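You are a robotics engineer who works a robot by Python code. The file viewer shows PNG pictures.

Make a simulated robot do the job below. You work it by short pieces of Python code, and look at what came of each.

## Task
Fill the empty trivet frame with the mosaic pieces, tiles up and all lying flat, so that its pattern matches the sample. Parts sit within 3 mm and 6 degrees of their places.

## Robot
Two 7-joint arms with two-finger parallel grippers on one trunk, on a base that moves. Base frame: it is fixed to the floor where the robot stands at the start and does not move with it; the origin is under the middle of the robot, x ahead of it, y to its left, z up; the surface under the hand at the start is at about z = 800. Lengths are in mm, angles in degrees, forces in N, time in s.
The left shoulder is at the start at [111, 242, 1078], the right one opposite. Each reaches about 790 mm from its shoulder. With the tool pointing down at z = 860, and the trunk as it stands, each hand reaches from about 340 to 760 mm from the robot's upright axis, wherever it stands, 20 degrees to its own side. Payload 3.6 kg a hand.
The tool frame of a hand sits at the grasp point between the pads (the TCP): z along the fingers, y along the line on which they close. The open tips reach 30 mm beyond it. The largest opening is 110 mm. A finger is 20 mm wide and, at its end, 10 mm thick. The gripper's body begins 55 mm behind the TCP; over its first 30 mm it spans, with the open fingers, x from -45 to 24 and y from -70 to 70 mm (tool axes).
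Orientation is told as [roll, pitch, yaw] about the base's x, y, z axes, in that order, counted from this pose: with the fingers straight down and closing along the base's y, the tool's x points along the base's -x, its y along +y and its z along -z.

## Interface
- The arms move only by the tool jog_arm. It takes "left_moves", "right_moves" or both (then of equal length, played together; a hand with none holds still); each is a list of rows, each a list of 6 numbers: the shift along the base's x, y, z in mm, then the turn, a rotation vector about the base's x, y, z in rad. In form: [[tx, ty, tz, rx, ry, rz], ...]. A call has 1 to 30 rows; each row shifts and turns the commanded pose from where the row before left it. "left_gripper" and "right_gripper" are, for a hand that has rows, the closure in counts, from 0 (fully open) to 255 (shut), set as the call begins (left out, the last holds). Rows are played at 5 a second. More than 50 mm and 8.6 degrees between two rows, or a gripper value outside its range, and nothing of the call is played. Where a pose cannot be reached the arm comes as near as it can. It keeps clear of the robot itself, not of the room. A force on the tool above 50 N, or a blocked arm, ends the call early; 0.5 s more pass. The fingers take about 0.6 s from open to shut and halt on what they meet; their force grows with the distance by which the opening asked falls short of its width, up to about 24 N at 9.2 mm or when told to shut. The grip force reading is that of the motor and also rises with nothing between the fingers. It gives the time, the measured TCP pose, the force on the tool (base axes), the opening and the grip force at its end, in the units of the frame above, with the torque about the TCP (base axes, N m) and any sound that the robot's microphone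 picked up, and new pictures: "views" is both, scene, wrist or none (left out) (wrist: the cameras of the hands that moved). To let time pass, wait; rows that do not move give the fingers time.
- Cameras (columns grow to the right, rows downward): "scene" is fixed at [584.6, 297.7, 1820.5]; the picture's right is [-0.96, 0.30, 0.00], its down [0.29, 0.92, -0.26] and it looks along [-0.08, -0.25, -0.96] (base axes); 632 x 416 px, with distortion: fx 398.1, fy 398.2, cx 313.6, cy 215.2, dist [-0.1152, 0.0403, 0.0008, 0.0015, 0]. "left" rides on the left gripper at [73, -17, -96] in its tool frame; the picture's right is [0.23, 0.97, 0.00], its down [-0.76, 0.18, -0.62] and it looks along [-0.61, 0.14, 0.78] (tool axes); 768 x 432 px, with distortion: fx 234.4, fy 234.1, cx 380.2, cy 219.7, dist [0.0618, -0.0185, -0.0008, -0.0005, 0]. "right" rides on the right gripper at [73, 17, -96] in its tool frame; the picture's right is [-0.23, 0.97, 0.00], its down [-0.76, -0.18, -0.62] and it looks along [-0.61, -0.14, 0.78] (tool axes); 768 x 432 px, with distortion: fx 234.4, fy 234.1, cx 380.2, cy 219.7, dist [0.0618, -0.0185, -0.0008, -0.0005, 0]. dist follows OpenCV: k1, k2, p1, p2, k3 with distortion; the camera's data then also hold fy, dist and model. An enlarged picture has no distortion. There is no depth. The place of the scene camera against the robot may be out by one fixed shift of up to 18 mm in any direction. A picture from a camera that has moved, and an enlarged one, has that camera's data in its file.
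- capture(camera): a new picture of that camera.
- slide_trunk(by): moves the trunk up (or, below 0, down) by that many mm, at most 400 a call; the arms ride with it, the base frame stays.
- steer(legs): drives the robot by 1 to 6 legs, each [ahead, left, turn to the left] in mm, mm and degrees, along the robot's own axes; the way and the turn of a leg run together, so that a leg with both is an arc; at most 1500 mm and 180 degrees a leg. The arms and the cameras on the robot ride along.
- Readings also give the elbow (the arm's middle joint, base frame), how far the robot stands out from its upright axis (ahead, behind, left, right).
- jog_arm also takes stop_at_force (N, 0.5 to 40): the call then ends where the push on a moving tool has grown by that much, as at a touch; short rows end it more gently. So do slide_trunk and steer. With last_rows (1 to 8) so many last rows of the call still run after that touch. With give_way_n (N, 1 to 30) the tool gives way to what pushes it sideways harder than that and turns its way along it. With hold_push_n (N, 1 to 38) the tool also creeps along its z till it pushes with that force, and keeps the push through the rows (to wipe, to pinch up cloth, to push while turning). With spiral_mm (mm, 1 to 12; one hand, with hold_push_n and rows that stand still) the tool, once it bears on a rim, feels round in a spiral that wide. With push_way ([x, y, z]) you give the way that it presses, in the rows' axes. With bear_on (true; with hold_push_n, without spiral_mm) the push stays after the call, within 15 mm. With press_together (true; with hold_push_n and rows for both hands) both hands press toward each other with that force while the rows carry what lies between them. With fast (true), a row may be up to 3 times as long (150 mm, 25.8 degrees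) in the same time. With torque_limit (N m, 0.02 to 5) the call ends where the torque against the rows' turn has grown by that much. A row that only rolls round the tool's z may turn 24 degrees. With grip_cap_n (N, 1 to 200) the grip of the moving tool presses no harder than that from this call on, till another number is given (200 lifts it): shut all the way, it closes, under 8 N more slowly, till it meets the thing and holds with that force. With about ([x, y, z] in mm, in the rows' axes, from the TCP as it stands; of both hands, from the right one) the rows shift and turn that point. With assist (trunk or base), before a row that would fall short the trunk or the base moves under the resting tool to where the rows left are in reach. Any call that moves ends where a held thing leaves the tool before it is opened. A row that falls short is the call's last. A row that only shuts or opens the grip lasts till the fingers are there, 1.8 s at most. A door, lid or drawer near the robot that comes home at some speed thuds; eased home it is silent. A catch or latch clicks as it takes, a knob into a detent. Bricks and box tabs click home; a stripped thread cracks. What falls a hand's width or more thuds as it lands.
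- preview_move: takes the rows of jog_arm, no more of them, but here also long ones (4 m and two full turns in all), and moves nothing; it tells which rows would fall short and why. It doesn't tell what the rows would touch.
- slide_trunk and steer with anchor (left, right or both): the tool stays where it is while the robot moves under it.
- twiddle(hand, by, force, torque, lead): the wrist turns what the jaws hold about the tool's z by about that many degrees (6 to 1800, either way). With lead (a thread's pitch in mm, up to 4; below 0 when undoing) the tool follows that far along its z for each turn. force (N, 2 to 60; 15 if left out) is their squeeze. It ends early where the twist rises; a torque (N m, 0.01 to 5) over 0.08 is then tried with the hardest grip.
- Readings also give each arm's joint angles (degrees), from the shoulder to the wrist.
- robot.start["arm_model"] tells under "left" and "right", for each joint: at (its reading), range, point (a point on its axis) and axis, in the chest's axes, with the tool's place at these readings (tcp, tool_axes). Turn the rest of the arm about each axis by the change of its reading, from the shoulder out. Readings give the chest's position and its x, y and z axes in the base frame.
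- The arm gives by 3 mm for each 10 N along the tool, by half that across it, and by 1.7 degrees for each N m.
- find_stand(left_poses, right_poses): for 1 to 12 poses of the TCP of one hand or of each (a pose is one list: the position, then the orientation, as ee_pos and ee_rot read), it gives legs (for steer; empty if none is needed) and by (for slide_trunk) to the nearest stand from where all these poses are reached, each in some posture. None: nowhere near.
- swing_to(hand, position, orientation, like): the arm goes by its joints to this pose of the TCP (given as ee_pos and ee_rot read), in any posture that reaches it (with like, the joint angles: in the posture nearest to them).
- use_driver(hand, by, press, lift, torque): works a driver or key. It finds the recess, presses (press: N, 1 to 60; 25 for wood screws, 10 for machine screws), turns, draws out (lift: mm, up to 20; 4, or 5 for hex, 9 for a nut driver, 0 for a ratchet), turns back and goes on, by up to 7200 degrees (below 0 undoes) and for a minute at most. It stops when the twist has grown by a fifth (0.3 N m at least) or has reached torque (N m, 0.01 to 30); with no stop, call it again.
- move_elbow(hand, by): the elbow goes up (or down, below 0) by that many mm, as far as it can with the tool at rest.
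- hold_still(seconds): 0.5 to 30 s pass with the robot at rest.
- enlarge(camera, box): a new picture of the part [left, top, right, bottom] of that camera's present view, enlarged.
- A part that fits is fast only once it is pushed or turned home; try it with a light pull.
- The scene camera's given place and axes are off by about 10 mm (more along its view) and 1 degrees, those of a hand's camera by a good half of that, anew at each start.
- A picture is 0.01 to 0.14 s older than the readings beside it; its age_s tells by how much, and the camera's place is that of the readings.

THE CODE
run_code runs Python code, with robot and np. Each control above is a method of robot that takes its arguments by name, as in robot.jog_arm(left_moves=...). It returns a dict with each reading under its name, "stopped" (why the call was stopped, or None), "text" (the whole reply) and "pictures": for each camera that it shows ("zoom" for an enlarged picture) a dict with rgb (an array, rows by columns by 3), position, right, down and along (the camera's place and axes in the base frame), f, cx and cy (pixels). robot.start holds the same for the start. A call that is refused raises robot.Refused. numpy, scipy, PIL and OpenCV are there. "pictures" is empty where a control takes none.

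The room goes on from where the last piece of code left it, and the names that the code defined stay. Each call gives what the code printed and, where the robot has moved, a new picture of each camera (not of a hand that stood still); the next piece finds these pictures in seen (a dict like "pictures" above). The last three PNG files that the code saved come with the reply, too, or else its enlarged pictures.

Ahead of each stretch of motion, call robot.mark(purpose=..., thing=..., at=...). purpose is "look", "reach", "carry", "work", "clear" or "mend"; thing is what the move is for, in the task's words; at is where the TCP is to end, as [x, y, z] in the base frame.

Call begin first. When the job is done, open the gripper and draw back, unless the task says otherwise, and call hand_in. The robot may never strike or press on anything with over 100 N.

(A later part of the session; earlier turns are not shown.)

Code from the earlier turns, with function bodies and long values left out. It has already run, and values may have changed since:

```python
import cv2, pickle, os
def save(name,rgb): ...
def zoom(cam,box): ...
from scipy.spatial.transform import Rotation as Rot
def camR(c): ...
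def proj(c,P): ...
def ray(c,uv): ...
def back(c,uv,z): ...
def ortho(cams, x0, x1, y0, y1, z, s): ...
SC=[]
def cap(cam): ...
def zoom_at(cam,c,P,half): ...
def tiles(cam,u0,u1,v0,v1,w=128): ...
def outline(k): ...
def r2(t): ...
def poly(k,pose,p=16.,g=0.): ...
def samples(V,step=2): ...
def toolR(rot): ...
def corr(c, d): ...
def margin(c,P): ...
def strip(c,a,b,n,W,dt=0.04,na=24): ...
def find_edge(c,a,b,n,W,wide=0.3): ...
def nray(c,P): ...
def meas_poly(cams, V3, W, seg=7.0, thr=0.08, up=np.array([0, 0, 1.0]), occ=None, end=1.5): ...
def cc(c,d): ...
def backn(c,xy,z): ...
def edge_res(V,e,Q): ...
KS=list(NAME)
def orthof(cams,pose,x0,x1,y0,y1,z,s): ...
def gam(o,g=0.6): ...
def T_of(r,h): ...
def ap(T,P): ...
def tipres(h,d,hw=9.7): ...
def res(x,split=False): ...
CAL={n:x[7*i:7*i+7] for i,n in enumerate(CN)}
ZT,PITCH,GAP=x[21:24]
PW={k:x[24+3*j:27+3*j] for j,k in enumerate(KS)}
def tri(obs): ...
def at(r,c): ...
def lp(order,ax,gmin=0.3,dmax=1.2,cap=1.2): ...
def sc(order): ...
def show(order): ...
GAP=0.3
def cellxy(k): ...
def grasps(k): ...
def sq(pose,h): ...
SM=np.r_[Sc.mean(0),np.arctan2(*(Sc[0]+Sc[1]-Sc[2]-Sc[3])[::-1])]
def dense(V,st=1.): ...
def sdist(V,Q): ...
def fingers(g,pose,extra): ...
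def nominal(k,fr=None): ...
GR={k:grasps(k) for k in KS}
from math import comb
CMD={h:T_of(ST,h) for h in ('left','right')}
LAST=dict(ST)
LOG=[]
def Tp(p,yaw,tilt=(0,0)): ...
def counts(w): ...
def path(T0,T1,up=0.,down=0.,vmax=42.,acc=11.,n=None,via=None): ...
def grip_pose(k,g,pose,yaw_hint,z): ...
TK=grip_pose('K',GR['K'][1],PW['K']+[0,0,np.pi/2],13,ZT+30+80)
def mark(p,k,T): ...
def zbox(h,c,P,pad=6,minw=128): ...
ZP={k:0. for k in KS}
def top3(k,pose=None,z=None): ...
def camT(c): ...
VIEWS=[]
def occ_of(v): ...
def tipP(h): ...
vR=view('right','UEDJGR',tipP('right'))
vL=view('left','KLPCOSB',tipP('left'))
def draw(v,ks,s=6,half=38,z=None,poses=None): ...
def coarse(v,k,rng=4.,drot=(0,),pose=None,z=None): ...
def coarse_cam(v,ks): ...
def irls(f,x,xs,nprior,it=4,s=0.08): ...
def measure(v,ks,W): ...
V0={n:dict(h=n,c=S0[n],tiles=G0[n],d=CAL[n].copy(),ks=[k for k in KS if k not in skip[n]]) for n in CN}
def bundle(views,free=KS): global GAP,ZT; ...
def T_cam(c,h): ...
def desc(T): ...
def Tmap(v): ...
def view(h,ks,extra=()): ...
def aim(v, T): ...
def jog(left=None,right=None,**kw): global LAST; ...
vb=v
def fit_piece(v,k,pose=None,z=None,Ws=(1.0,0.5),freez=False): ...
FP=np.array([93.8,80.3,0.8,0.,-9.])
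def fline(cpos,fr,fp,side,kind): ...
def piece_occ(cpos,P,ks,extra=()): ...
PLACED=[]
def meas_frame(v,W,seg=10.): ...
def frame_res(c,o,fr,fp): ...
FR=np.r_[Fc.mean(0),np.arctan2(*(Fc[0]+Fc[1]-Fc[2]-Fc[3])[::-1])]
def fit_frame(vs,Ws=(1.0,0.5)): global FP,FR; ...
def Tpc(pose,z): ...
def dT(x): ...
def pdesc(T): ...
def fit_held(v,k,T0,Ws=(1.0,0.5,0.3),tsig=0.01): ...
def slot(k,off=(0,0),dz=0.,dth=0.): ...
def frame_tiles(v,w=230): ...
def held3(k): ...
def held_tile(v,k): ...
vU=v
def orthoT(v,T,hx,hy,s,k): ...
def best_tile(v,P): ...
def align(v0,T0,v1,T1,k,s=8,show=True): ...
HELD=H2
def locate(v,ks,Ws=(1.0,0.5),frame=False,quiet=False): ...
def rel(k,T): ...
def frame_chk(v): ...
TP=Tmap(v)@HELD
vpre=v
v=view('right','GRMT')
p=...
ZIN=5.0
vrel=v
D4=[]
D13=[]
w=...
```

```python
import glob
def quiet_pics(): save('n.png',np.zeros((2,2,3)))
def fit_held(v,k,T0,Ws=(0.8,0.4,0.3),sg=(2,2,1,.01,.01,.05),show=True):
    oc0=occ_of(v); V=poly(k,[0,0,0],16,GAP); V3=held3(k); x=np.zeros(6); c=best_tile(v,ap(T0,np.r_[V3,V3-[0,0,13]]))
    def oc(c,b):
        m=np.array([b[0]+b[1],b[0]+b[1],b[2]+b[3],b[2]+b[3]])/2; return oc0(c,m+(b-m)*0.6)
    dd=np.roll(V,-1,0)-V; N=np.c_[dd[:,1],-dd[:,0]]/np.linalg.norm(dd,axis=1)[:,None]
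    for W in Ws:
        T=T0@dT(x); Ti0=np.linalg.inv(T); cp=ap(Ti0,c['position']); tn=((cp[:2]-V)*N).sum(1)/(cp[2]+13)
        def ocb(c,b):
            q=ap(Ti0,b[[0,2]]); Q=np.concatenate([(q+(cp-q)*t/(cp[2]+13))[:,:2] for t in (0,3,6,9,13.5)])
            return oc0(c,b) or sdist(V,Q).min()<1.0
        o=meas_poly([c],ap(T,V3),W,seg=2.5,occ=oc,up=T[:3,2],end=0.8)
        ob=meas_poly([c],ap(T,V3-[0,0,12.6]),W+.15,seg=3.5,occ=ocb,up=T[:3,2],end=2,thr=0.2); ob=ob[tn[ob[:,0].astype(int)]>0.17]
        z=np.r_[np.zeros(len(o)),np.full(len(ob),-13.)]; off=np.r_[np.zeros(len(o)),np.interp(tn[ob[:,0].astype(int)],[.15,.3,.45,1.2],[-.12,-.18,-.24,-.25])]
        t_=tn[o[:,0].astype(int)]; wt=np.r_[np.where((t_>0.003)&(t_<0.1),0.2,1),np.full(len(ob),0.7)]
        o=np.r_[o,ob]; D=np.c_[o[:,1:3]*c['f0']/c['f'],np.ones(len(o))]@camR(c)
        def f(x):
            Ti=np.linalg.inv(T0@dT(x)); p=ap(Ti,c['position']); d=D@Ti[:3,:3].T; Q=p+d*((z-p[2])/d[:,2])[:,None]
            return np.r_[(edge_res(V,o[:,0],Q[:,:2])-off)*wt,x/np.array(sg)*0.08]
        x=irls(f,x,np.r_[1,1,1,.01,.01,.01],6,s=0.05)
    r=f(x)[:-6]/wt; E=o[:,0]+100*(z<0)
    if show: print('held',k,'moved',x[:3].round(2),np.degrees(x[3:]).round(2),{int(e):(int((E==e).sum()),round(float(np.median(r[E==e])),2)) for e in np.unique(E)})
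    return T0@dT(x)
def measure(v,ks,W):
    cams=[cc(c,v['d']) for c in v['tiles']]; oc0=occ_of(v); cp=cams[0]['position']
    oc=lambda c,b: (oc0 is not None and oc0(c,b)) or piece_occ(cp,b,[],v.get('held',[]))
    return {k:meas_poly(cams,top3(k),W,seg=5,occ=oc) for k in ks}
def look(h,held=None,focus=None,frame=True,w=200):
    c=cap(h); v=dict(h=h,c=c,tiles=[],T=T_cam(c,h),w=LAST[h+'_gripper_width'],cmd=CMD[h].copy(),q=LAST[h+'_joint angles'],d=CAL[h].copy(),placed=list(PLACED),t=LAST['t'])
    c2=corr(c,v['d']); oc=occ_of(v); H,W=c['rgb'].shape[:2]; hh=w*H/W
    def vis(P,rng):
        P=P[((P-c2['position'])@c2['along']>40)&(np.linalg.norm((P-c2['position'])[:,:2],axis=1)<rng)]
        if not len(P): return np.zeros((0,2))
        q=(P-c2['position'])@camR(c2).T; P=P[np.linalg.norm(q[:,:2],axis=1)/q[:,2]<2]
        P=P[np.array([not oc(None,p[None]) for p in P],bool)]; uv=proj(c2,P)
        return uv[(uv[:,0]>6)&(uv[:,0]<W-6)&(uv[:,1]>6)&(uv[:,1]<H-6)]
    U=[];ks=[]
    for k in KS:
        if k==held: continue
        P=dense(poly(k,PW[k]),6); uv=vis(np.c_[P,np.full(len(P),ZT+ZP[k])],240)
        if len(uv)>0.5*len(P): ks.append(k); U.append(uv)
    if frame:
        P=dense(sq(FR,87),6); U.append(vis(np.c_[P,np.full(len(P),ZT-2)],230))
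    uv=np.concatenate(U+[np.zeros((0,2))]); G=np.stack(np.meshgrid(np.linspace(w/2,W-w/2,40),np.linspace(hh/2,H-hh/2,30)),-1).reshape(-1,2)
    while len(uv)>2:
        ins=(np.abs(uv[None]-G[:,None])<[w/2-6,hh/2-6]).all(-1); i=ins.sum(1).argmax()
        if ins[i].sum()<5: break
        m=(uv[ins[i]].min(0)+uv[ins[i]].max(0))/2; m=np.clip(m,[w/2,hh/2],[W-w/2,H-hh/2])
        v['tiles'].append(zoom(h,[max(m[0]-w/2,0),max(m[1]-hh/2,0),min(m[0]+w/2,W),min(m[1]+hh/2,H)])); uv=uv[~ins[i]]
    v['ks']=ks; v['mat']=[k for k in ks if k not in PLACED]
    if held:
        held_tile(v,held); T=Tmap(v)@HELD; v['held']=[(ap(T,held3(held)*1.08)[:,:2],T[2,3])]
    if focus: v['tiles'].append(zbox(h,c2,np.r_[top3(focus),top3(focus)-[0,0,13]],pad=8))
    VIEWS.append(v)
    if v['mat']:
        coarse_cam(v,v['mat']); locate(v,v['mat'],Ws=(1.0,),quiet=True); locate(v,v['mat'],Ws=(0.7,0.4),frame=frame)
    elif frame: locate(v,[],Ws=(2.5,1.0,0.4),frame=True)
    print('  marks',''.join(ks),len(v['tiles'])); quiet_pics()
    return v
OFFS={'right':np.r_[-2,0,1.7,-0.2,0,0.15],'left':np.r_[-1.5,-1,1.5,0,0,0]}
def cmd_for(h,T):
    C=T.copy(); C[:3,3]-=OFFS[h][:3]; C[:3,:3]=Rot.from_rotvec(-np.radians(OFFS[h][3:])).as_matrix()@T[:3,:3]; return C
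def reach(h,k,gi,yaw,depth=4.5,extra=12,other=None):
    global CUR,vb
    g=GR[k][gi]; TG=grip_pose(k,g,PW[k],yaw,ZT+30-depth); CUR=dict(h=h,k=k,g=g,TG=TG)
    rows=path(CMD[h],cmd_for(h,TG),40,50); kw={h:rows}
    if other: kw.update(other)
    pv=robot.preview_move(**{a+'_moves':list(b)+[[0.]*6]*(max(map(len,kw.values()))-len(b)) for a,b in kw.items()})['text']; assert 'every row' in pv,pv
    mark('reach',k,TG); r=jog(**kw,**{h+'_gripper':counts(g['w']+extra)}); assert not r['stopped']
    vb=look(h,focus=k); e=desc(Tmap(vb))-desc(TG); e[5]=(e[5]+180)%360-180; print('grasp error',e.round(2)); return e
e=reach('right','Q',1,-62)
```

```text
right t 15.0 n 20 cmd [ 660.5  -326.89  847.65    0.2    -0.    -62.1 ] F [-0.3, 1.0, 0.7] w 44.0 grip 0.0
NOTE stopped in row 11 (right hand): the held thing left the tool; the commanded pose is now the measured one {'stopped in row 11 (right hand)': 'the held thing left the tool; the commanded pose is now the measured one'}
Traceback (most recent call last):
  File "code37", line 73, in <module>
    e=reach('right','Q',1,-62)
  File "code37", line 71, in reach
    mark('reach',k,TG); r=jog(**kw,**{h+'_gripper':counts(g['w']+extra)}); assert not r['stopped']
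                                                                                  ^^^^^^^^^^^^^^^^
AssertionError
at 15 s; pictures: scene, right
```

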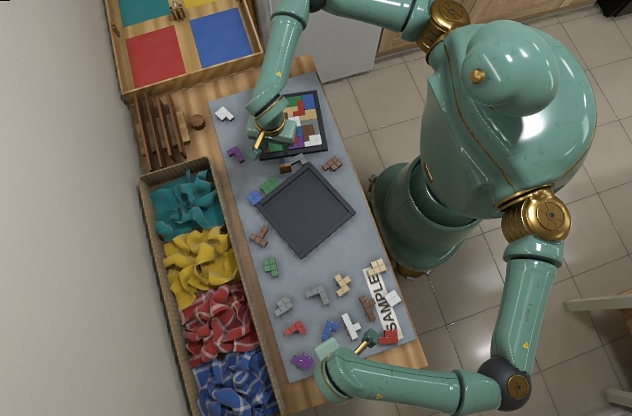

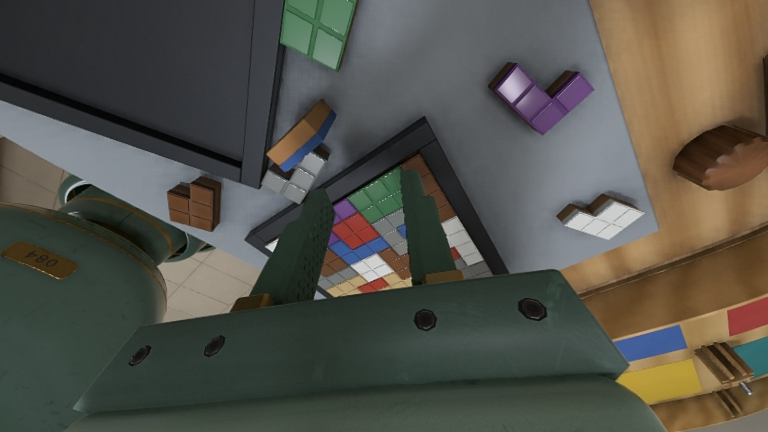

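```python
print(LOG[-1][1]['text'])
def scene_view(full=True):
    v=dict(h='scene',c=cap('scene'),tiles=[],d=V0['scene']['d'].copy(),placed=list(PLACED))
    for vv in (range(75,380,45) if full else range(150,290,45)):
        uc=205+(vv-90)*0.27
        for du in (0,65): v['tiles'].append(zoom('scene',[uc+du-5,vv,uc+du+85,vv+60]))
    return v
PLACED.clear(); ZP['U']=0; FR0=FR.copy()
vs=scene_view()
save('o.png',ortho([cc(c,vs['d']) for c in vs['tiles']],340,720,-370,300,ZT,2.4))
a=zoom('right',[200,70,400,215]); b=zoom('right',[150,0,420,150]); save('a.png',gam(a['rgb'],.8)); save('b.png',gam(b['rgb'],.8))
```

```text
t: 15.0
left_ee_pos: [565.9, 384.0, 932.9]
left_ee_rot: [-0.1, 0.1, 12.9]
left_ft_force: [0.1, -0.7, -0.2]
left_moment: [-0.02, -0.01, 0.01]
left_gripper_width: 43.4
left_finger_force: 0.0
left_joint angles: [108.4, 58.3, -86.9, 86.0, 131.7, -118.6, 80.9]
left_elbow: [300.0, 492.2, 1089.2]
right_ee_pos: [549.2, -159.4, 890.4]
right_ee_rot: [-0.1, 0.3, -118.7]
right_ft_force: [-0.3, 1.0, 0.7]
right_moment: [-0.01, 0.03, 0.04]
right_gripper_width: 44.0
right_finger_force: 0.0
right_joint angles: [114.3, 34.5, -102.4, 96.3, -113.1, 98.5, -30.8]
right_elbow: [380.0, -390.6, 1114.4]
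right joints allow a turn about the tool's z of: [230.0, -140.0]
trunk travel left (down, up): [-196.0, 567.0]
robot x, y, heading: [0.1, -0.8, 0.1]
stands out: [624.0, 270.0, 556.0, 465.0]
chest position: [91.7, 0.9, 1082.9]
chest axes: [[0.9665, 0.0, -0.2566], [0.0, 1.0, 0.0], [0.2566, 0.0, 0.9665]]
stopped in row 11 (right hand): the held thing left the tool; the commanded pose is now the measured one
at 15 s; pictures: o.png, a.png, b.png
```

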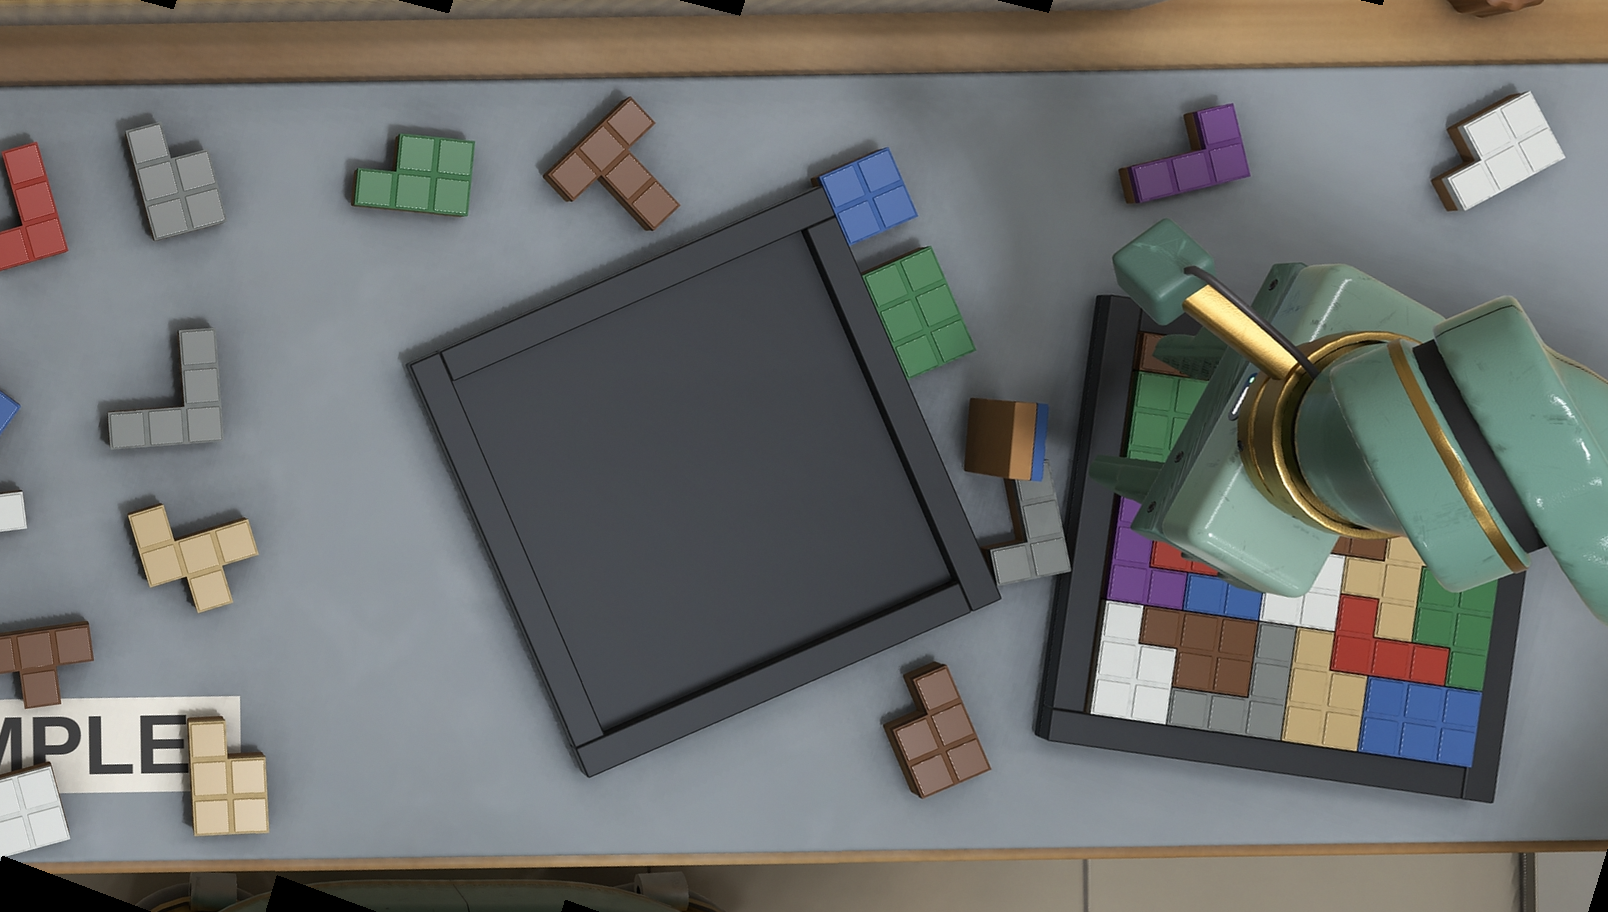

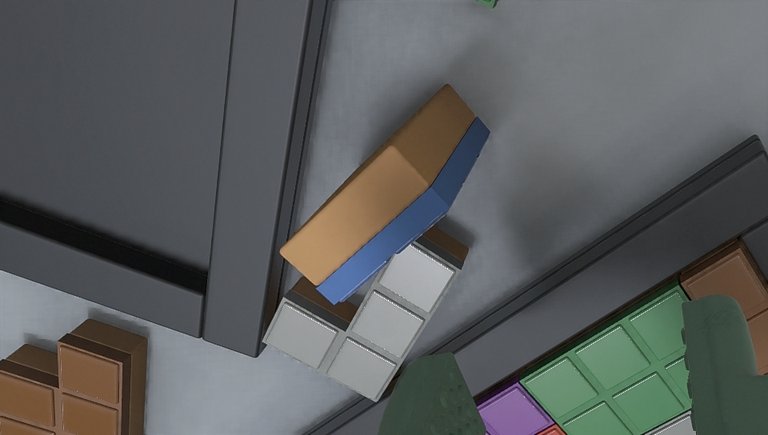

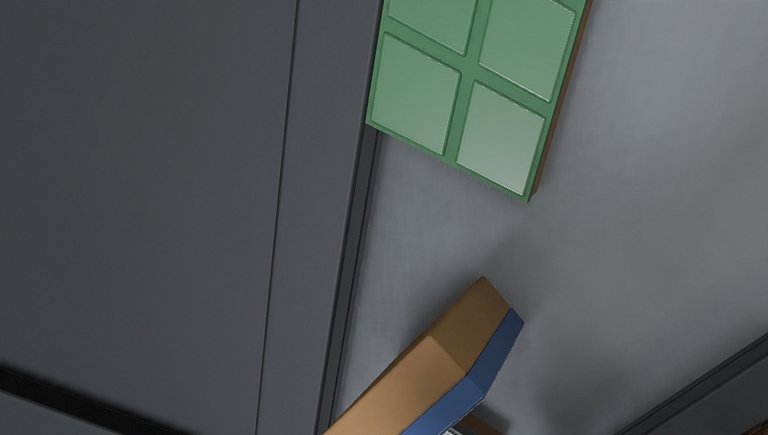

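```python
def o2w(u,v): return np.array([720-v/2.4,300-u/2.4])
Fc=np.array([o2w(*q) for q in [(409,365),(820,186),(1001,598),(590,777)]])
FR=np.r_[Fc.mean(0),np.arctan2(*(Fc[0]+Fc[1]-Fc[2]-Fc[3])[::-1])]
PW['E']=np.r_[o2w(868,195),np.radians(23.5)]; PW['D']=np.r_[o2w(919,311),np.radians(23.5)]; PW['G']=np.r_[o2w(1034,531),np.radians(102)]
def fit_frame_pose(vs_,Ws=(1.5,0.5)):
    global FR
    for W in Ws:
        obs=[(cc(v['tiles'][0],v['d']),meas_frame(v,W)) for v in vs_]; F0=FR.copy()
        f=lambda x: np.concatenate([frame_res(c,o,x,FP) for c,o in obs]+[(x-F0)*[.05,.05,5]])
        FR=irls(f,FR.copy(),np.array([1,1,.01]),3)
    print('frame',FR[:2].round(2),np.degrees(FR[2]).round(2),'med',np.median(np.abs(f(FR))).round(3),[sorted(set(o[:,0].astype(int).tolist())) for c,o in obs])
for k in KS:
    if k=='U': continue
    p0=PW[k].copy(); p=coarse(vs,k,drot=np.arange(-4,4.1,1)) if k in 'DEG' else p0
    p=fit_piece(vs,k,p); print(k,(p[0]-p0)[:2].round(2),np.degrees(p[0]-p0)[2].round(2),p[3],end=' | ')
    if k in 'DEG': PW[k]=p[0]
vs['placed']=['D','E']; fit_frame_pose([vs])
A=orthof([cc(c,V0['scene']['d']) for c in SC],SM,-105,-20,-105,105,ZT+5,4); B=orthof([cc(c,vs['d']) for c in vs['tiles']],SM,-105,-20,-105,105,ZT+5,4)
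print('sample shift px',cv2.phaseCorrelate(A.mean(-1)[100:],B.mean(-1)[100:]))
for t in np.linspace(0,1,11):
    Q=dense(sq(FR+(FR0-FR)*t,94)); print(round(t,1),{k:round(float(sdist(poly(k,PW[k],16,GAP),Q).min()),1) for k in 'DEGRHTMSO'})
```

```text
A [ 0.03 -0.02] 0.11 0.032 | B [ 0.03 -0.  ] -0.03 0.037 | C [0.1  0.05] 0.0 0.012 | D [-0.87 -0.12] -0.07 0.037 | E [-0.67 -0.36] -0.11 0.029 | F [0.   0.08] -0.02 0.025 | G [ 0.18 -0.21] -0.64 0.032 | H [-0.08 -0.05] 0.02 0.033 | I [ 0.03 -0.06] 0.03 0.034 | J [ 0.   -0.04] 0.01 0.023 | K [0.45 0.07] -1.08 0.026 | L [0.06 0.09] 0.04 0.025 | M [ 0.   -0.02] -0.01 0.01 | N [ 0.01 -0.02] 0.03 0.013 | O [ 0.05 -0.05] 0.0 0.02 | P [-0.12  0.03] -0.0 0.024 | Q [0.11 0.07] -0.13 0.031 | R [-0.   -0.02] 0.01 0.028 | S [ 0.05 -0.07] 0.04 0.027 | T [ 0.05 -0.01] -0.04 0.03 | frame [519.18   5.93] 23.42 med 0.021 [[6, 7, 9, 10]]
sample shift px ((0.037799865431736634, -0.08411296966826853), 0.9415426486905171)
0.0 {'D': -0.1, 'E': -0.1, 'G': 0.3, 'R': 15.8, 'H': 10.7, 'T': 119.8, 'M': 87.2, 'S': 79.3, 'O': 47.1}
0.1 {'D': 5.1, 'E': 3.6, 'G': 11.0, 'R': 13.5, 'H': 11.3, 'T': 111.0, 'M': 82.1, 'S': 74.6, 'O': 45.0}
0.2 {'D': 10.2, 'E': 7.5, 'G': 21.6, 'R': 10.4, 'H': 12.3, 'T': 101.9, 'M': 76.7, 'S': 70.0, 'O': 43.2}
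0.3 {'D': 15.1, 'E': 11.5, 'G': 32.1, 'R': 6.8, 'H': 13.7, 'T': 92.4, 'M': 71.0, 'S': 65.7, 'O': 41.7}
0.4 {'D': 19.8, 'E': 15.7, 'G': 42.3, 'R': 4.1, 'H': 15.5, 'T': 82.7, 'M': 64.6, 'S': 61.5, 'O': 40.7}
0.5 {'D': 24.2, 'E': 20.1, 'G': 52.2, 'R': 9.6, 'H': 17.8, 'T': 72.8, 'M': 57.9, 'S': 57.4, 'O': 40.0}
0.6 {'D': 28.4, 'E': 24.6, 'G': 61.5, 'R': 16.0, 'H': 20.4, 'T': 62.7, 'M': 51.1, 'S': 53.6, 'O': 39.7}
0.7 {'D': 32.3, 'E': 29.3, 'G': 70.1, 'R': 21.4, 'H': 23.4, 'T': 52.5, 'M': 44.2, 'S': 49.9, 'O': 39.7}
0.8 {'D': 35.9, 'E': 34.2, 'G': 78.5, 'R': 31.0, 'H': 26.8, 'T': 42.1, 'M': 37.2, 'S': 46.3, 'O': 40.1}
0.9 {'D': 39.8, 'E': 39.8, 'G': 86.4, 'R': 41.7, 'H': 30.6, 'T': 31.7, 'M': 30.1, 'S': 42.0, 'O': 40.9}
1.0 {'D': 44.6, 'E': 45.8, 'G': 93.8, 'R': 52.1, 'H': 34.8, 'T': 21.0, 'M': 22.9, 'S': 36.8, 'O': 42.0}
at 15 s; pictures: none, as the robot has not moved
```

```python
CMD['right']=cmd_for('right',T_cam(cap('right'),'right'))
GF=np.array([-25,87.1])
def fgrip(fr,z): return Tp([*(fr[:2]+r2(fr[2])@GF),z],np.degrees(fr[2]))
TG=fgrip(FR,ZT+0.65-5.5+30)
rows=path(CMD['left'],cmd_for('left',TG),0,50); print(robot.preview_move(left_moves=rows)['text'],(CMD['left'][:3,3]+np.cumsum(np.array(rows)[:,:3],0))[-6:].round(0))
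mark('mend','trivet frame',TG)
jog(left=rows,left_gripper=counts(28))
def others_ok(v): v['ks']=[k for k in v['ks'] if k!='U']
PW['U']=np.array([2000.,0,0])
v=look('left'); print(desc(Tmap(v))-desc(TG)); frame_chk(v)
```

```text
every row is in reach [[493. 164. 893.]
 [480. 128. 889.]
 [470.  96. 882.]
 [464.  79. 868.]
 [463.  77. 853.]
 [463.  77. 847.]]
left t 17.9 n 13 cmd [463.12  76.92 847.5   -0.     0.    23.42] F [-0.7, -0.3, 1.3] w 28.0 grip 0.0
left n 91 med 0.02 tool [462.53  76.96 849.19   0.15  -0.15  23.37] -cmd [-0.59  0.04  1.69  0.15 -0.15 -0.05]
  marks DT 5
[ 0.91  1.04  0.19  0.15 -0.15 -0.05]
frame {(1, 0): (8, 0.0), (3, 0): (11, 0.02), (3, 1): (10, 0.0)}
at 18 s; pictures: scene, left
```

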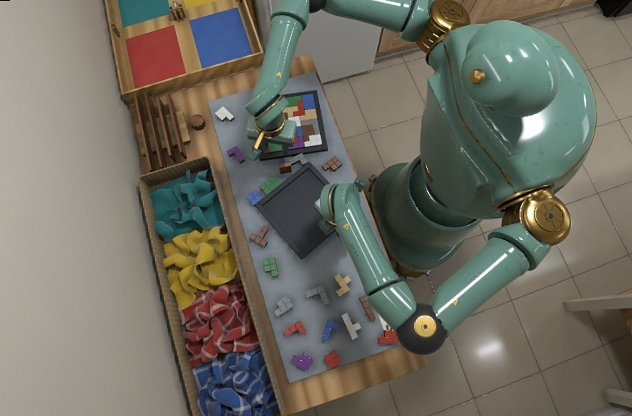

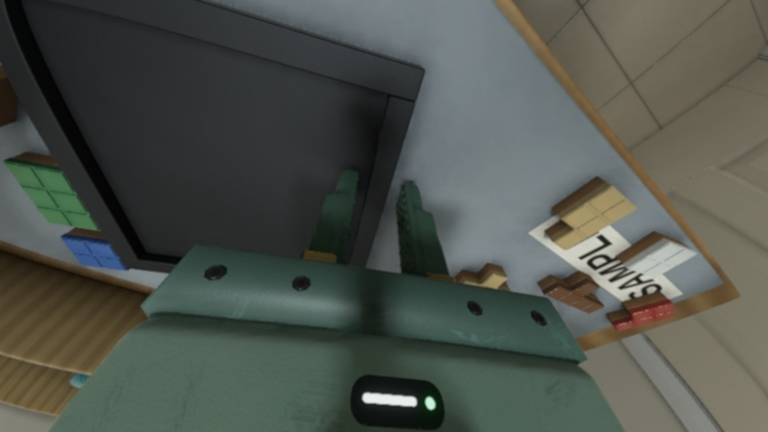

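```python
OFFS['left']=np.r_[-0.8,-0.2,1.7,0.1,-0.1,-0.05]
FR1=FR.copy(); n=14; s=np.linspace(0,1,n+1); s=3*s**2-2*s**3
frs=[FR1+(FR0-FR1)*np.array([t**1.6,t,t**1.2]) for t in s]
print({k:round(min(float(sdist(poly(k,PW[k],16,GAP),dense(sq(FR1+(FR0-FR1)*np.array([t**1.6,t,t**1.2]),94))).min()) for t in np.linspace(.03,1,40)),1) for k in 'DEGRHTMSO'})
Ts=[fgrip(f,0) for f in frs]
rows=[[*(b[:3,3]-a[:3,3]).tolist(),0.,0.,float(g[2]-f[2])] for a,b,f,g in zip(Ts,Ts[1:],frs,frs[1:])]
mark('mend','trivet frame',fgrip(FR0,TG[2,3]))
jog(left=[[0.]*6]*3+rows,left_gripper=255)
FR=FR0.copy()
v=look('left',frame=False); frame_tiles(v); fit_frame_pose([v],Ws=(3,1.5,.5)); quiet_pics()
```

```text
{'D': 1.5, 'E': 1.3, 'G': 2.7, 'R': 8.3, 'H': 8.8, 'T': 21.0, 'M': 22.9, 'S': 36.8, 'O': 36.6}
left t 21.7 n 17 cmd [469.68 163.04 847.5   -0.     0.     0.82] F [1.0, -5.0, 0.8] w 13.7 grip 24.3
left n 168 med 0.031 tool [468.67 160.18 849.62  -0.19  -0.22   1.21] -cmd [-1.01 -2.86  2.12 -0.19 -0.22  0.39]
  marks ABFMNT 5
frame [494.47  73.13] 1.38 med 0.047 [[3, 9, 10]]
at 22 s; pictures: scene, left
```

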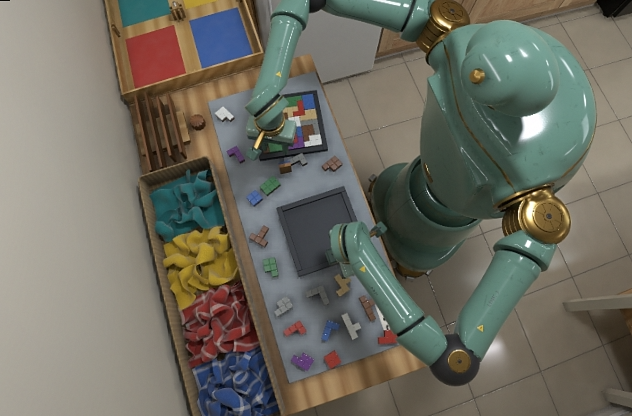

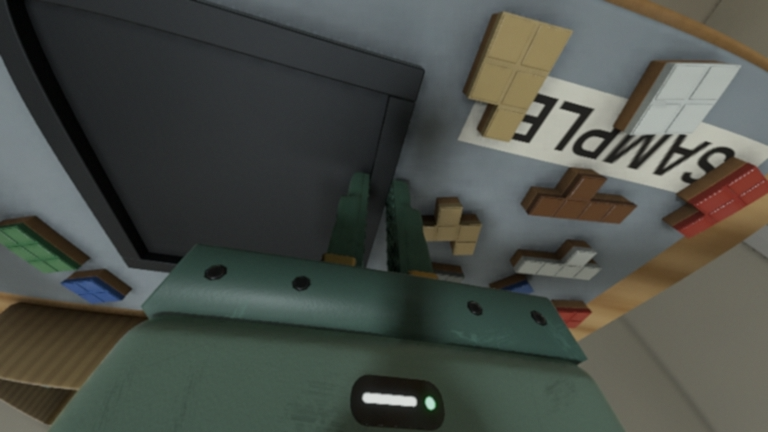

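```python
jog(left=[[0.]*6],left_gripper=counts(28))
vs=scene_view(False); v=look('right',frame=False)
# U: tile face toward -y, long side upright
TUs=np.eye(4); TUs[:3,:3]=Rot.from_euler('xz',[90,-4],degrees=True).as_matrix()
cs=cc(vs['tiles'][0],vs['d']); q=back(cs,proj(cs,np.array([[*o2w(1048,404),ZT],[*o2w(1042,481),ZT]])),ZT-13.2+47.4); print(q,np.linalg.norm(q[0]-q[1]))
TUs[:3,3]=q.mean(0)-[0,0,23.7]
c=zbox('right',corr(v['c'],v['d']),ap(TUs,np.r_[held3('U'),held3('U')-[0,0,13]]),pad=20); c=cc(c,v['d']); im=gam(c['rgb'],.8).copy()
for z in (0,-13.2): cv2.polylines(im,[proj(c,ap(TUs,held3('U')+[0,0,z])).round().astype(np.int32)],True,(255,0,0),1)
for k in 'DEG': p=fit_piece(vs,k); print(k,p[0]-PW[k],p[3])
save('a.png',im); print(desc(Tmap(v)),desc(CMD['right']))
```

```text
left t 23.1 n 1 cmd [469.68 163.04 847.5   -0.     0.     0.82] F [-0.1, 0.1, 0.4] w 28.0 grip 0.1
NOTE None {'left_mean force': [0.47, -0.61, -0.69], 'right_mean force': [0.22, -0.21, -0.13]}
right n 112 med 0.021 tool [ 548.33 -159.77  891.09    0.16    0.09 -118.89] -cmd [-1.87  0.99  1.81 -0.24  0.12  0.15]
  marks GJQR 3
[[ 552.8915 -122.1002  858.0496]
 [ 521.9163 -119.6866  858.0496]] 31.069093683080606
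D [ 0.0484  0.162  -0.0006] 0.021
E [ 0.0528  0.1552 -0.0006] 0.023
G [-0.0462  0.0398  0.0002] 0.025
[ 548.33 -159.77  891.09    0.16    0.09 -118.89] [ 550.2  -160.76  889.28    0.4    -0.03 -119.04]
at 23 s; pictures: scene, left, a.png
```

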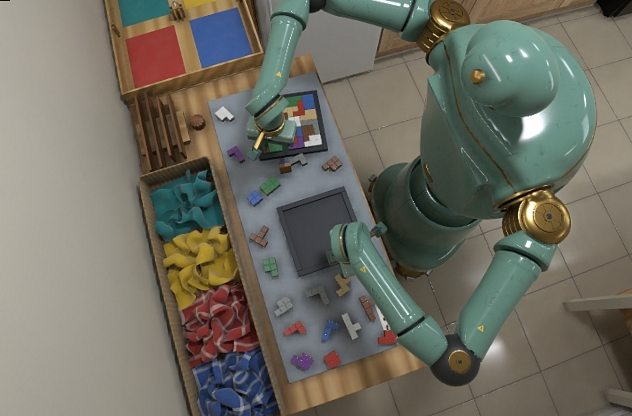

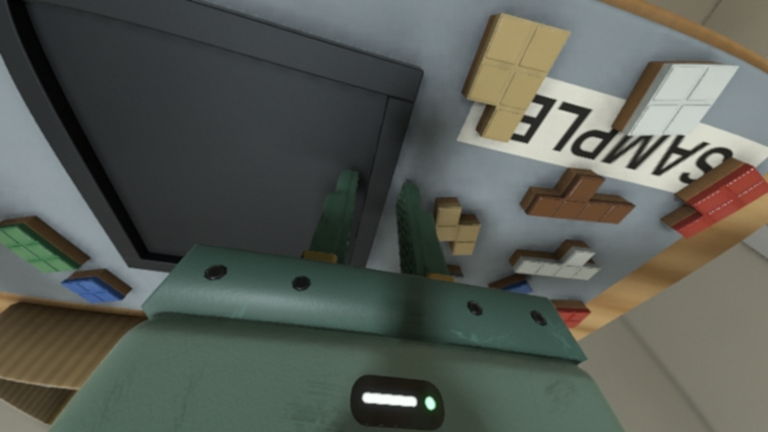

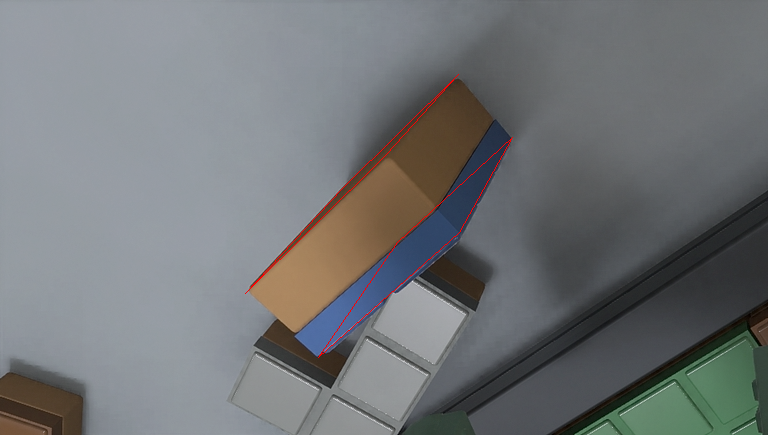

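```python
fit_frame_pose([vs],Ws=(1.5,.5)) if False else None
TUs[:3,:3]=Rot.from_euler('xz',[90,-4.4],degrees=True).as_matrix()
def Rtilt(yaw,tilt,az): return Rot.from_euler('z',az,degrees=True).as_matrix()@Rot.from_euler('x',tilt,degrees=True).as_matrix()@toolR([0,0,yaw-az])
def mk(p,R):
    T=np.eye(4); T[:3,:3]=R; T[:3,3]=p; return T
RG=Rtilt(-274.4,45,-4.4); tipc=ap(TUs,[0,31.5-7.07-23.7,0.0]); TGU=mk(tipc-30*RG[:,2],RG)
def timed(Ts,vmax=42.,acc=11.):
    P=np.array([T[:3,3] for T in Ts]); R=Rot.from_matrix(np.array([T[:3,:3] for T in Ts])); da=np.degrees((R[1:]*R[:-1].inv()).magnitude())
    dl=(np.linalg.norm(np.diff(P,axis=0),axis=1)**4+(da/8.3*vmax)**4)**.25+1e-9
    L=np.r_[0,np.cumsum(dl)]; m=(L[1:]+L[:-1])/2; t=np.r_[0,np.cumsum(dl/np.minimum(vmax,np.sqrt(2*acc*np.minimum(m,L[-1]-m))))]
    from scipy.spatial.transform import Slerp
    ti=np.linspace(0,t[-1],int(np.ceil(t[-1]))+1); ti[-1]=t[-1]; Ri=Slerp(t,R)(ti); Pi=np.array([np.interp(ti,t,P[:,i]) for i in range(3)]).T
    return np.c_[np.diff(Pi,axis=0),(Ri[1:]*Ri[:-1].inv()).as_rotvec()].tolist()
def bez(C,n=300):
    C=np.array(C,float); m=len(C)-1; s=np.linspace(0,1,n); return np.array([comb(m,i)*s**i*(1-s)**(m-i) for i in range(m+1)]).T@C
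A=Tmap(v); p0=A[:3,3]; p1=TGU[:3,3]-RG[:,2]*14
C=bez([[*p0,0],[*(p0+[0,-15,25]),.2],[*(p1-RG[:,2]*75),.7],[*(p1-RG[:,2]*60),1],[*(p1-RG[:,2]*30),1],[*p1,1]])
Ts=[mk(c[:3],Rtilt(-118.9+(-274.4+118.9)*c[3],45*c[3],-4.4)) for c in C]
def handpts(w):
    P=[[x,s*(w/2+t),z] for s in (-1,1) for x in np.linspace(-10,10,5) for t in (0,5,10) for z in np.linspace(-55,30,18)]
    return np.array(P+[[x,y,-55] for x in (-45,24) for y in (-70,0,70)])
def boxdist(T,P,lo,hi):
    q=ap(np.linalg.inv(T),P); return np.linalg.norm(np.maximum(np.maximum(lo-q,q-hi),0),axis=1).min()
print('to U',min(boxdist(TUs,ap(T,handpts(44)),np.array([-15.7,-23.7,-13.2]),np.array([15.7,23.7,.5])) for T in Ts+[TGU]),'lowest',ap(TGU,handpts(44))[:,2].min(),'camera',ap(TGU,[73,17,-96]))
rr=timed(Ts); lr=path(CMD['left'],TK,40,0); lr+=[[0.]*6]*(len(rr)-len(lr))
print(len(rr),robot.preview_move(left_moves=lr,right_moves=rr)['text'])
HU=np.linalg.inv(TGU)@TUs@Tpc([0,0,np.pi],0); TPU=slot('U',(0,0),3.5)@np.linalg.inv(HU); print(TPU.round(2))
def step(a,b): return [*(b[:3,3]-a[:3,3]).tolist(),*Rot.from_matrix(b[:3,:3]@a[:3,:3].T).as_rotvec().tolist()]
W_=Ts[::50]+[TGU]+[mk(TGU[:3,3]+(TPU[:3,3]-TGU[:3,3])*t+[0,0,50],Rtilt(-274.4+185.8*t,45,-4.4+5.8*t)) for t in np.linspace(0,1,7)]+[TPU]
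rows=[step(a,b) for a,b in zip(W_,W_[1:])]
print(robot.preview_move(right_moves=rows,left_moves=[np.sum(lr,0).tolist()]+[[0.]*6]*(len(rows)-1))['text'])
```

```text
to U 6.300000000000001 lowest 828.0085193275679 camera [ 509.6585 -259.8887  872.5562]
24 every row is in reach
[[ -0.02   1.    -0.02 432.36]
 [  0.71   0.02   0.71  -6.33]
 [  0.71   0.    -0.71 853.56]
 [  0.     0.     0.     1.  ]]
every row is in reach
at 23 s; pictures: scene
```

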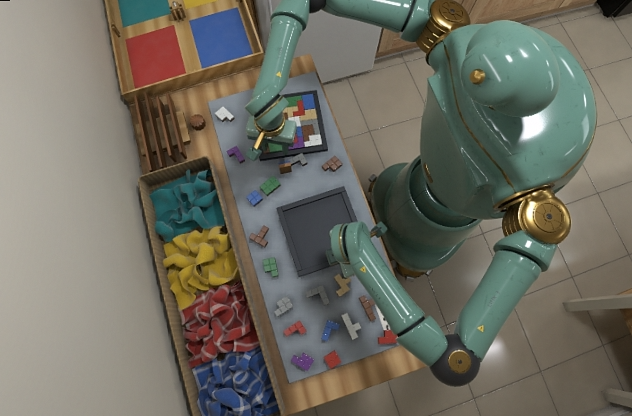

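```python
mark('mend','U',TGU)
r=jog(left=lr,right=rr); assert not r['stopped']
v=view('right','',[ap(TUs,np.r_[held3('U'),held3('U')-[0,0,13]])])
TU2=fit_held(v,'U',TUs,Ws=(2.5,1.2,.5),sg=(3,3,2,.01,.03,.01)); vb=v; print(desc(v['T']),ap(np.linalg.inv(TU2)@Tmap(v),[[0,0,30],[0,0,44]]),ap(np.linalg.inv(TUs)@TGU,[0,0,30]))
save('f.png',orthoT(v,TU2,30,38,8,'U'))
```

```text
left t 28.3 n 24 cmd [567.18 383.12 931.16  -0.     0.    13.05] F [0.5, -0.1, 0.5] w 28.0 grip 0.1
right t 28.3 n 24 cmd [ 536.89 -152.91  864.38   44.54   -3.26   86.73] F [0.0, 0.6, -0.5] w 44.0 grip 0.1
held U moved [ 0.82 -2.09  1.83] [-0.3  -1.06  0.01] {0: (11, 0.03), 1: (18, -0.0), 2: (12, 0.0), 3: (10, -0.08)}
[ 536.68 -152.37  865.34   44.46   -3.47   86.99] [[ 1.2339 11.6555  8.6001]
 [ 1.1448  1.7332 -1.2762]] [0.   0.73 0.  ]
at 28 s; pictures: scene, right, left, f.png
```

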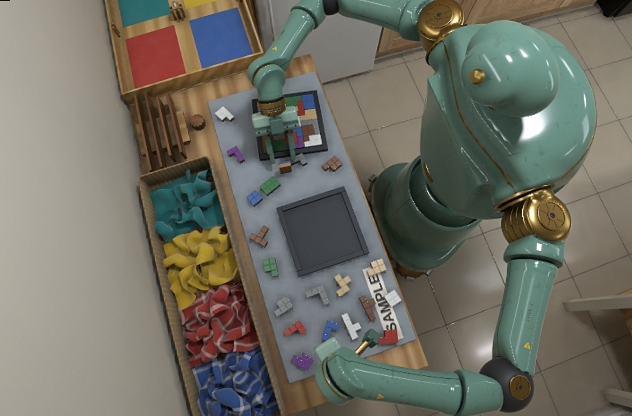

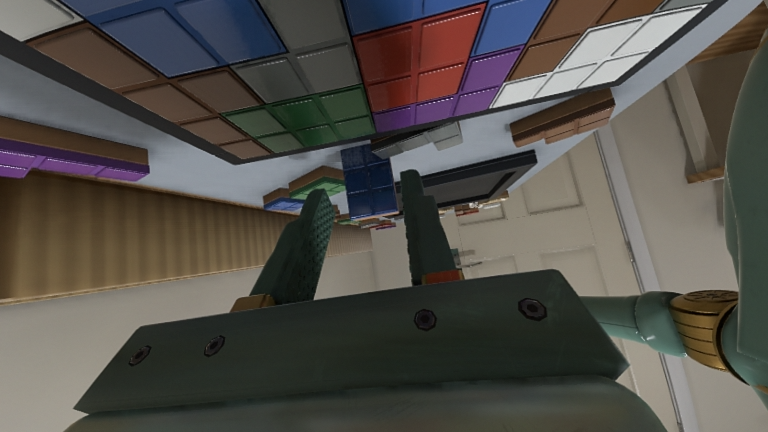

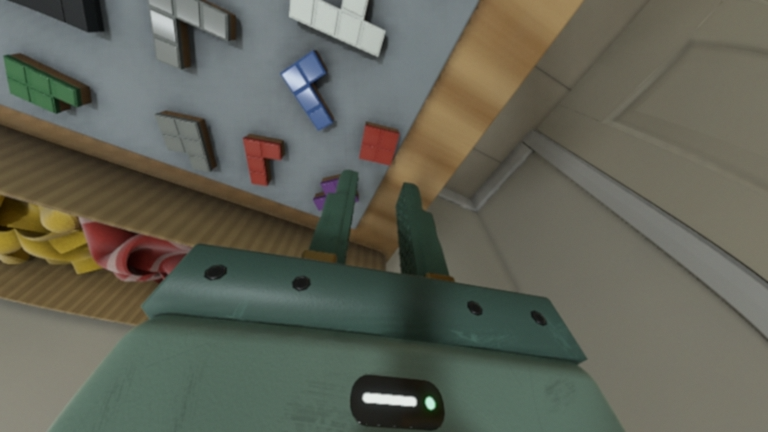

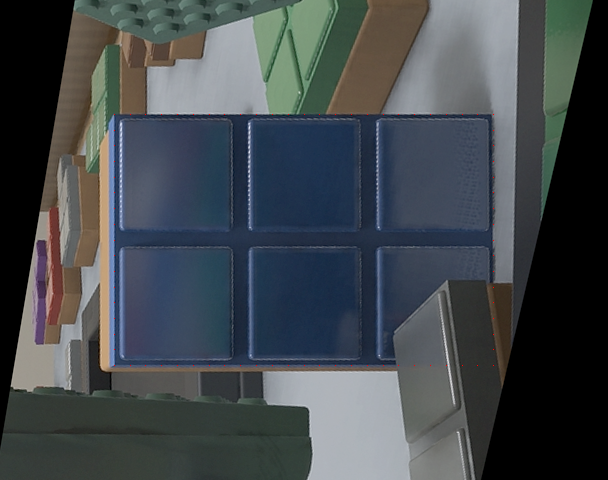

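```python
A=Tmap(v); d=ap(TU2,[0,0.73,-0.2])-ap(A,[0,0,30]); T1=CMD['right'].copy(); T1[:3,3]+=d
r=jog(right=path(CMD['right'],T1,acc=4)); assert not r['stopped']
v=view('right','',[ap(TU2,np.r_[held3('U'),held3('U')-[0,0,13]])])
TU2=fit_held(v,'U',TU2,Ws=(1.5,.8,.5),sg=(3,3,2,.01,.03,.01)); e=ap(np.linalg.inv(TU2)@Tmap(v),[0,0,30]); print(e)
if abs(e[0])<1.5 and abs(e[2])<1.5:
    jog(right=[[0.]*6],right_gripper=counts(31.4-8))
    vg=view('right','',[ap(TU2,np.r_[held3('U'),held3('U')-[0,0,13]])])
    TU2=fit_held(vg,'U',TU2,Ws=(1.5,.8,.5),sg=(3,3,2,.02,.03,.01)); print(ap(np.linalg.inv(TU2)@Tmap(vg),[0,0,30]))
    save('f.png',orthoT(vg,TU2,30,38,8,'U'))
```

```text
right t 29.4 n 4 cmd [ 536.49 -144.09  853.41   44.54   -3.26   86.73] F [0.4, 0.3, -0.6] w 44.0 grip 0.0
held U moved [-0.83 -0.26 -0.77] [ 0.1   0.45 -0.08] {0: (12, 0.0), 1: (18, -0.0), 2: (12, -0.01), 3: (14, -0.01)}
[-0.2158  1.0456  0.1823]
right t 30.7 n 1 cmd [ 536.49 -144.09  853.41   44.54   -3.26   86.73] F [0.8, 0.1, 2.0] w 30.4 grip 16.4
NOTE None {'left_mean force': [-0.09, 0.2, 0.18], 'right_mean force': [-0.14, 0.36, 0.37]}
held U moved [-0.13 -0.12 -0.8 ] [0.14 0.21 0.04] {0: (10, -0.0), 1: (6, 0.0), 2: (9, -0.01)}
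[-0.3227  1.2015  1.3042]
at 31 s; pictures: scene, right, f.png
```

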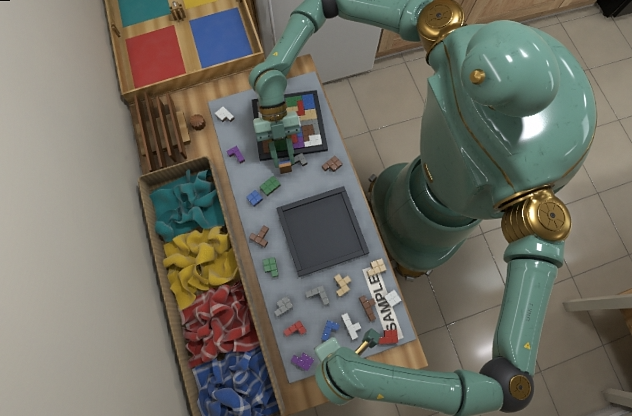

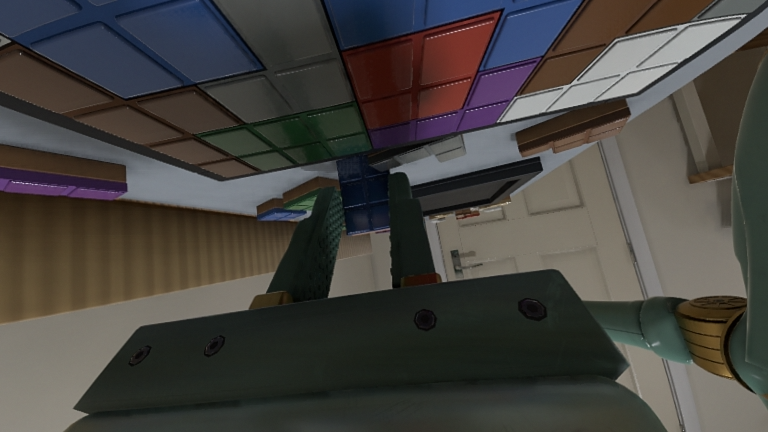

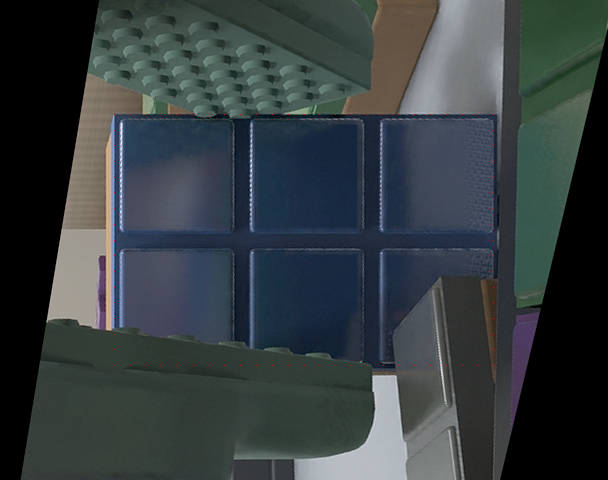

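```python
vs=scene_view(False); fit_frame_pose([vs])
TUa=fit_held(v,'U',TU2,Ws=(1.5,.8,.5),sg=(3,3,2,.01,.03,.01))
HELD=np.linalg.inv(Tmap(v))@TUa@Tpc([0,0,np.pi],0)
T1=slot('U',(3,3),18)@np.linalg.inv(HELD); T1[:3,3]-=[-1,0.5,1.2]; T0=CMD['right']
p0,p1=T0[:3,3],T1[:3,3]; Z=np.array([0,0,1.])
C=bez([[*p0,0],[*(p0+Z*45),0],[*(p0+Z*65),0],[*(p1+Z*45),1],[*(p1+Z*25),1],[*p1,1]])
Rl=T0[:3,:3].T@T1[:3,:3]; rest=Rot.from_matrix(Rot.from_euler('z',180,degrees=True).as_matrix()@Rl).as_rotvec()
Ts=[mk(c[:3],T0[:3,:3]@Rot.from_euler('z',-180*c[3],degrees=True).as_matrix()@Rot.from_rotvec(rest*c[3]).as_matrix()) for c in C]
rr=timed(Ts,acc=13); print(len(rr),desc(Ts[150]),[round(ap(T@HELD,np.r_[held3('U'),held3('U')-[0,0,13]])[:,2].min()) for T in Ts[::30]],[round(ap(T,handpts(30))[:,2].min()) for T in Ts[::30]])
pv=robot.preview_move(right_moves=rr)['text']; print(pv); assert 'every' in pv
mark('mend','U',T1)
r=jog(right=rr); assert not r['stopped']
v=look('right',held='U'); TP=fit_held(v,'U',Tmap(v)@HELD,Ws=(1.5,.8,.4),sg=(3,3,2,.03,.03,.03)); print(rel('U',TP)); frame_chk(v)
save('f.png',orthoT(v,TP,30,38,8,'U'))
```

```text
frame [494.73  73.41] 1.46 med 0.025 [[6, 7, 9, 10]]
held U moved [0.12 0.11 0.83] [-0.05 -0.13 -0.02] {0: (12, 0.01), 1: (18, -0.0), 2: (12, 0.0), 3: (14, -0.01)}
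26 [486.38 -73.58 905.47  46.71  -3.61 179.86] [807, 827, 840, 848, 852, 856, 859, 858, 853, 844] [825, 845, 857, 862, 864, 866, 863, 862, 858, 850]
every row is in reach
right t 36.3 n 26 cmd [436.88  -3.95 866.94  45.2    1.04 -88.41] F [0.4, 1.3, 0.0] w 30.4 grip 16.3
right n 85 med 0.014 tool [435.25  -5.11 867.65  45.16   1.11 -88.44] -cmd [-1.63 -1.16  0.71 -0.04  0.07 -0.03]
  marks H 6
held U moved [ 0.56  0.28 -0.76] [ 0.81 -0.21  2.67] {0: (2, -0.01), 1: (5, -0.03), 3: (7, -0.0)}
[ 2.85  1.63 16.73  0.78 -0.1   2.69]
frame {(0, 0): (8, 0.04), (0, 1): (8, 0.04), (1, 0): (3, -0.01), (1, 1): (8, -0.01), (2, 0): (11, 0.01), (2, 1): (4, 0.02), (3, 0): (10, -0.01)}
at 36 s; pictures: scene, right, f.png
```

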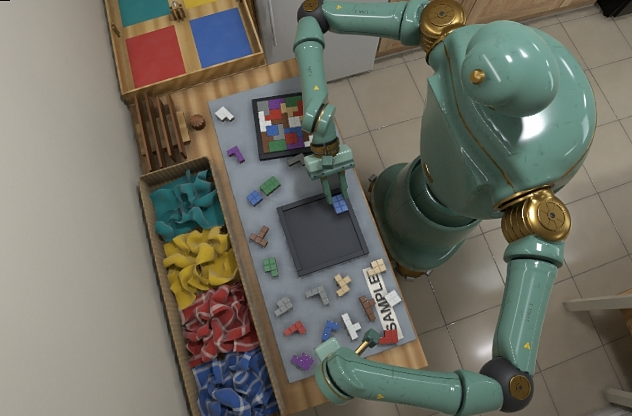

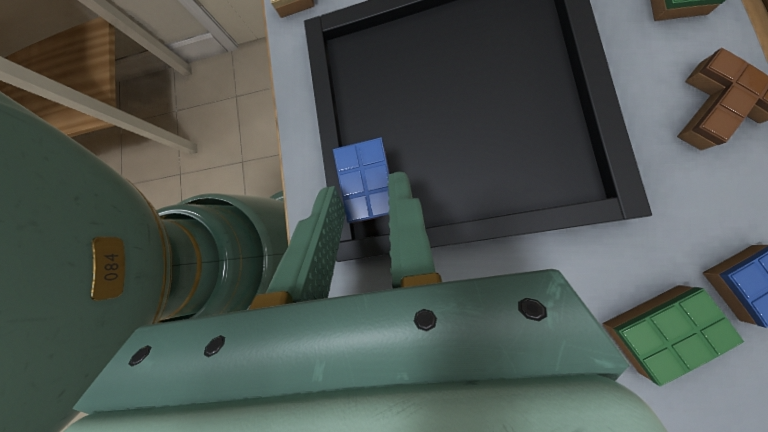

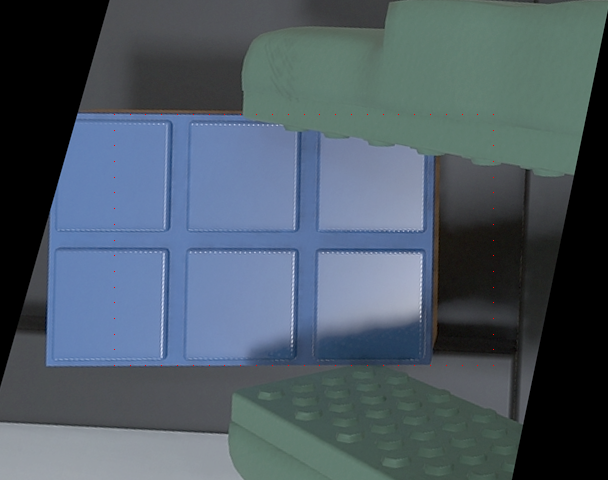

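```python
T0=TP@dT(np.r_[0,8,0,0,0,0]); HELD=np.linalg.inv(Tmap(v))@T0; held_tile(v,'U')
TP=fit_held(v,'U',T0,Ws=(1.5,.8,.4,.3),sg=(3,3,5,.2,.1,.03)); print(rel('U',TP))
vs=dict(h='scene',c=cap('scene'),d=V0['scene']['d'].copy()); vs['tiles']=[zbox('scene',corr(vs['c'],vs['d']),ap(TP,held3('U')),minw=90)]
TS=fit_held(vs,'U',TP,Ws=(1.5,.8,.4),sg=(3,3,.1,.002,.002,.03)); print(rel('U',TS))
print('tip corners in piece',ap(np.linalg.inv(TP)@Tmap(v),[[x,s*15.2,30] for x in (-10,10) for s in (-1,1)]))
save('f.png',np.hstack([orthoT(v,TP,30,38,9,'U'),orthoT(vs,TP,30,38,9,'U')]))
```

```text
held U moved [-0.21  0.   -1.18] [ 3.71  1.44 -0.88] {0: (7, 0.01), 1: (8, -0.02), 2: (12, -0.0), 3: (10, -0.0)}
[ 2.27  9.63 15.67  4.39  1.58  1.76]
Traceback (most recent call last):
  File "code47", line 5, in <module>
    TS=fit_held(vs,'U',TP,Ws=(1.5,.8,.4),sg=(3,3,.1,.002,.002,.03)); print(rel('U',TS))
  File "code37", line 14, in fit_held
    o=meas_poly([c],ap(T,V3),W,seg=2.5,occ=oc,up=T[:3,2],end=0.8)
  File "code8", line 33, in meas_poly
    if occ is not None and occ(cams[i],box): continue
                           ~~~^^^^^^^^^^^^^
  File "code37", line 7, in oc
    m=np.array([b[0]+b[1],b[0]+b[1],b[2]+b[3],b[2]+b[3]])/2; return oc0(c,m+(b-m)*0.6)
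                                                                    ~~~^^^^^^^^^^^^^^^
TypeError: 'NoneType' object is not callable
at 36 s; pictures: 303_zoom.png, 305_zoom.png
```

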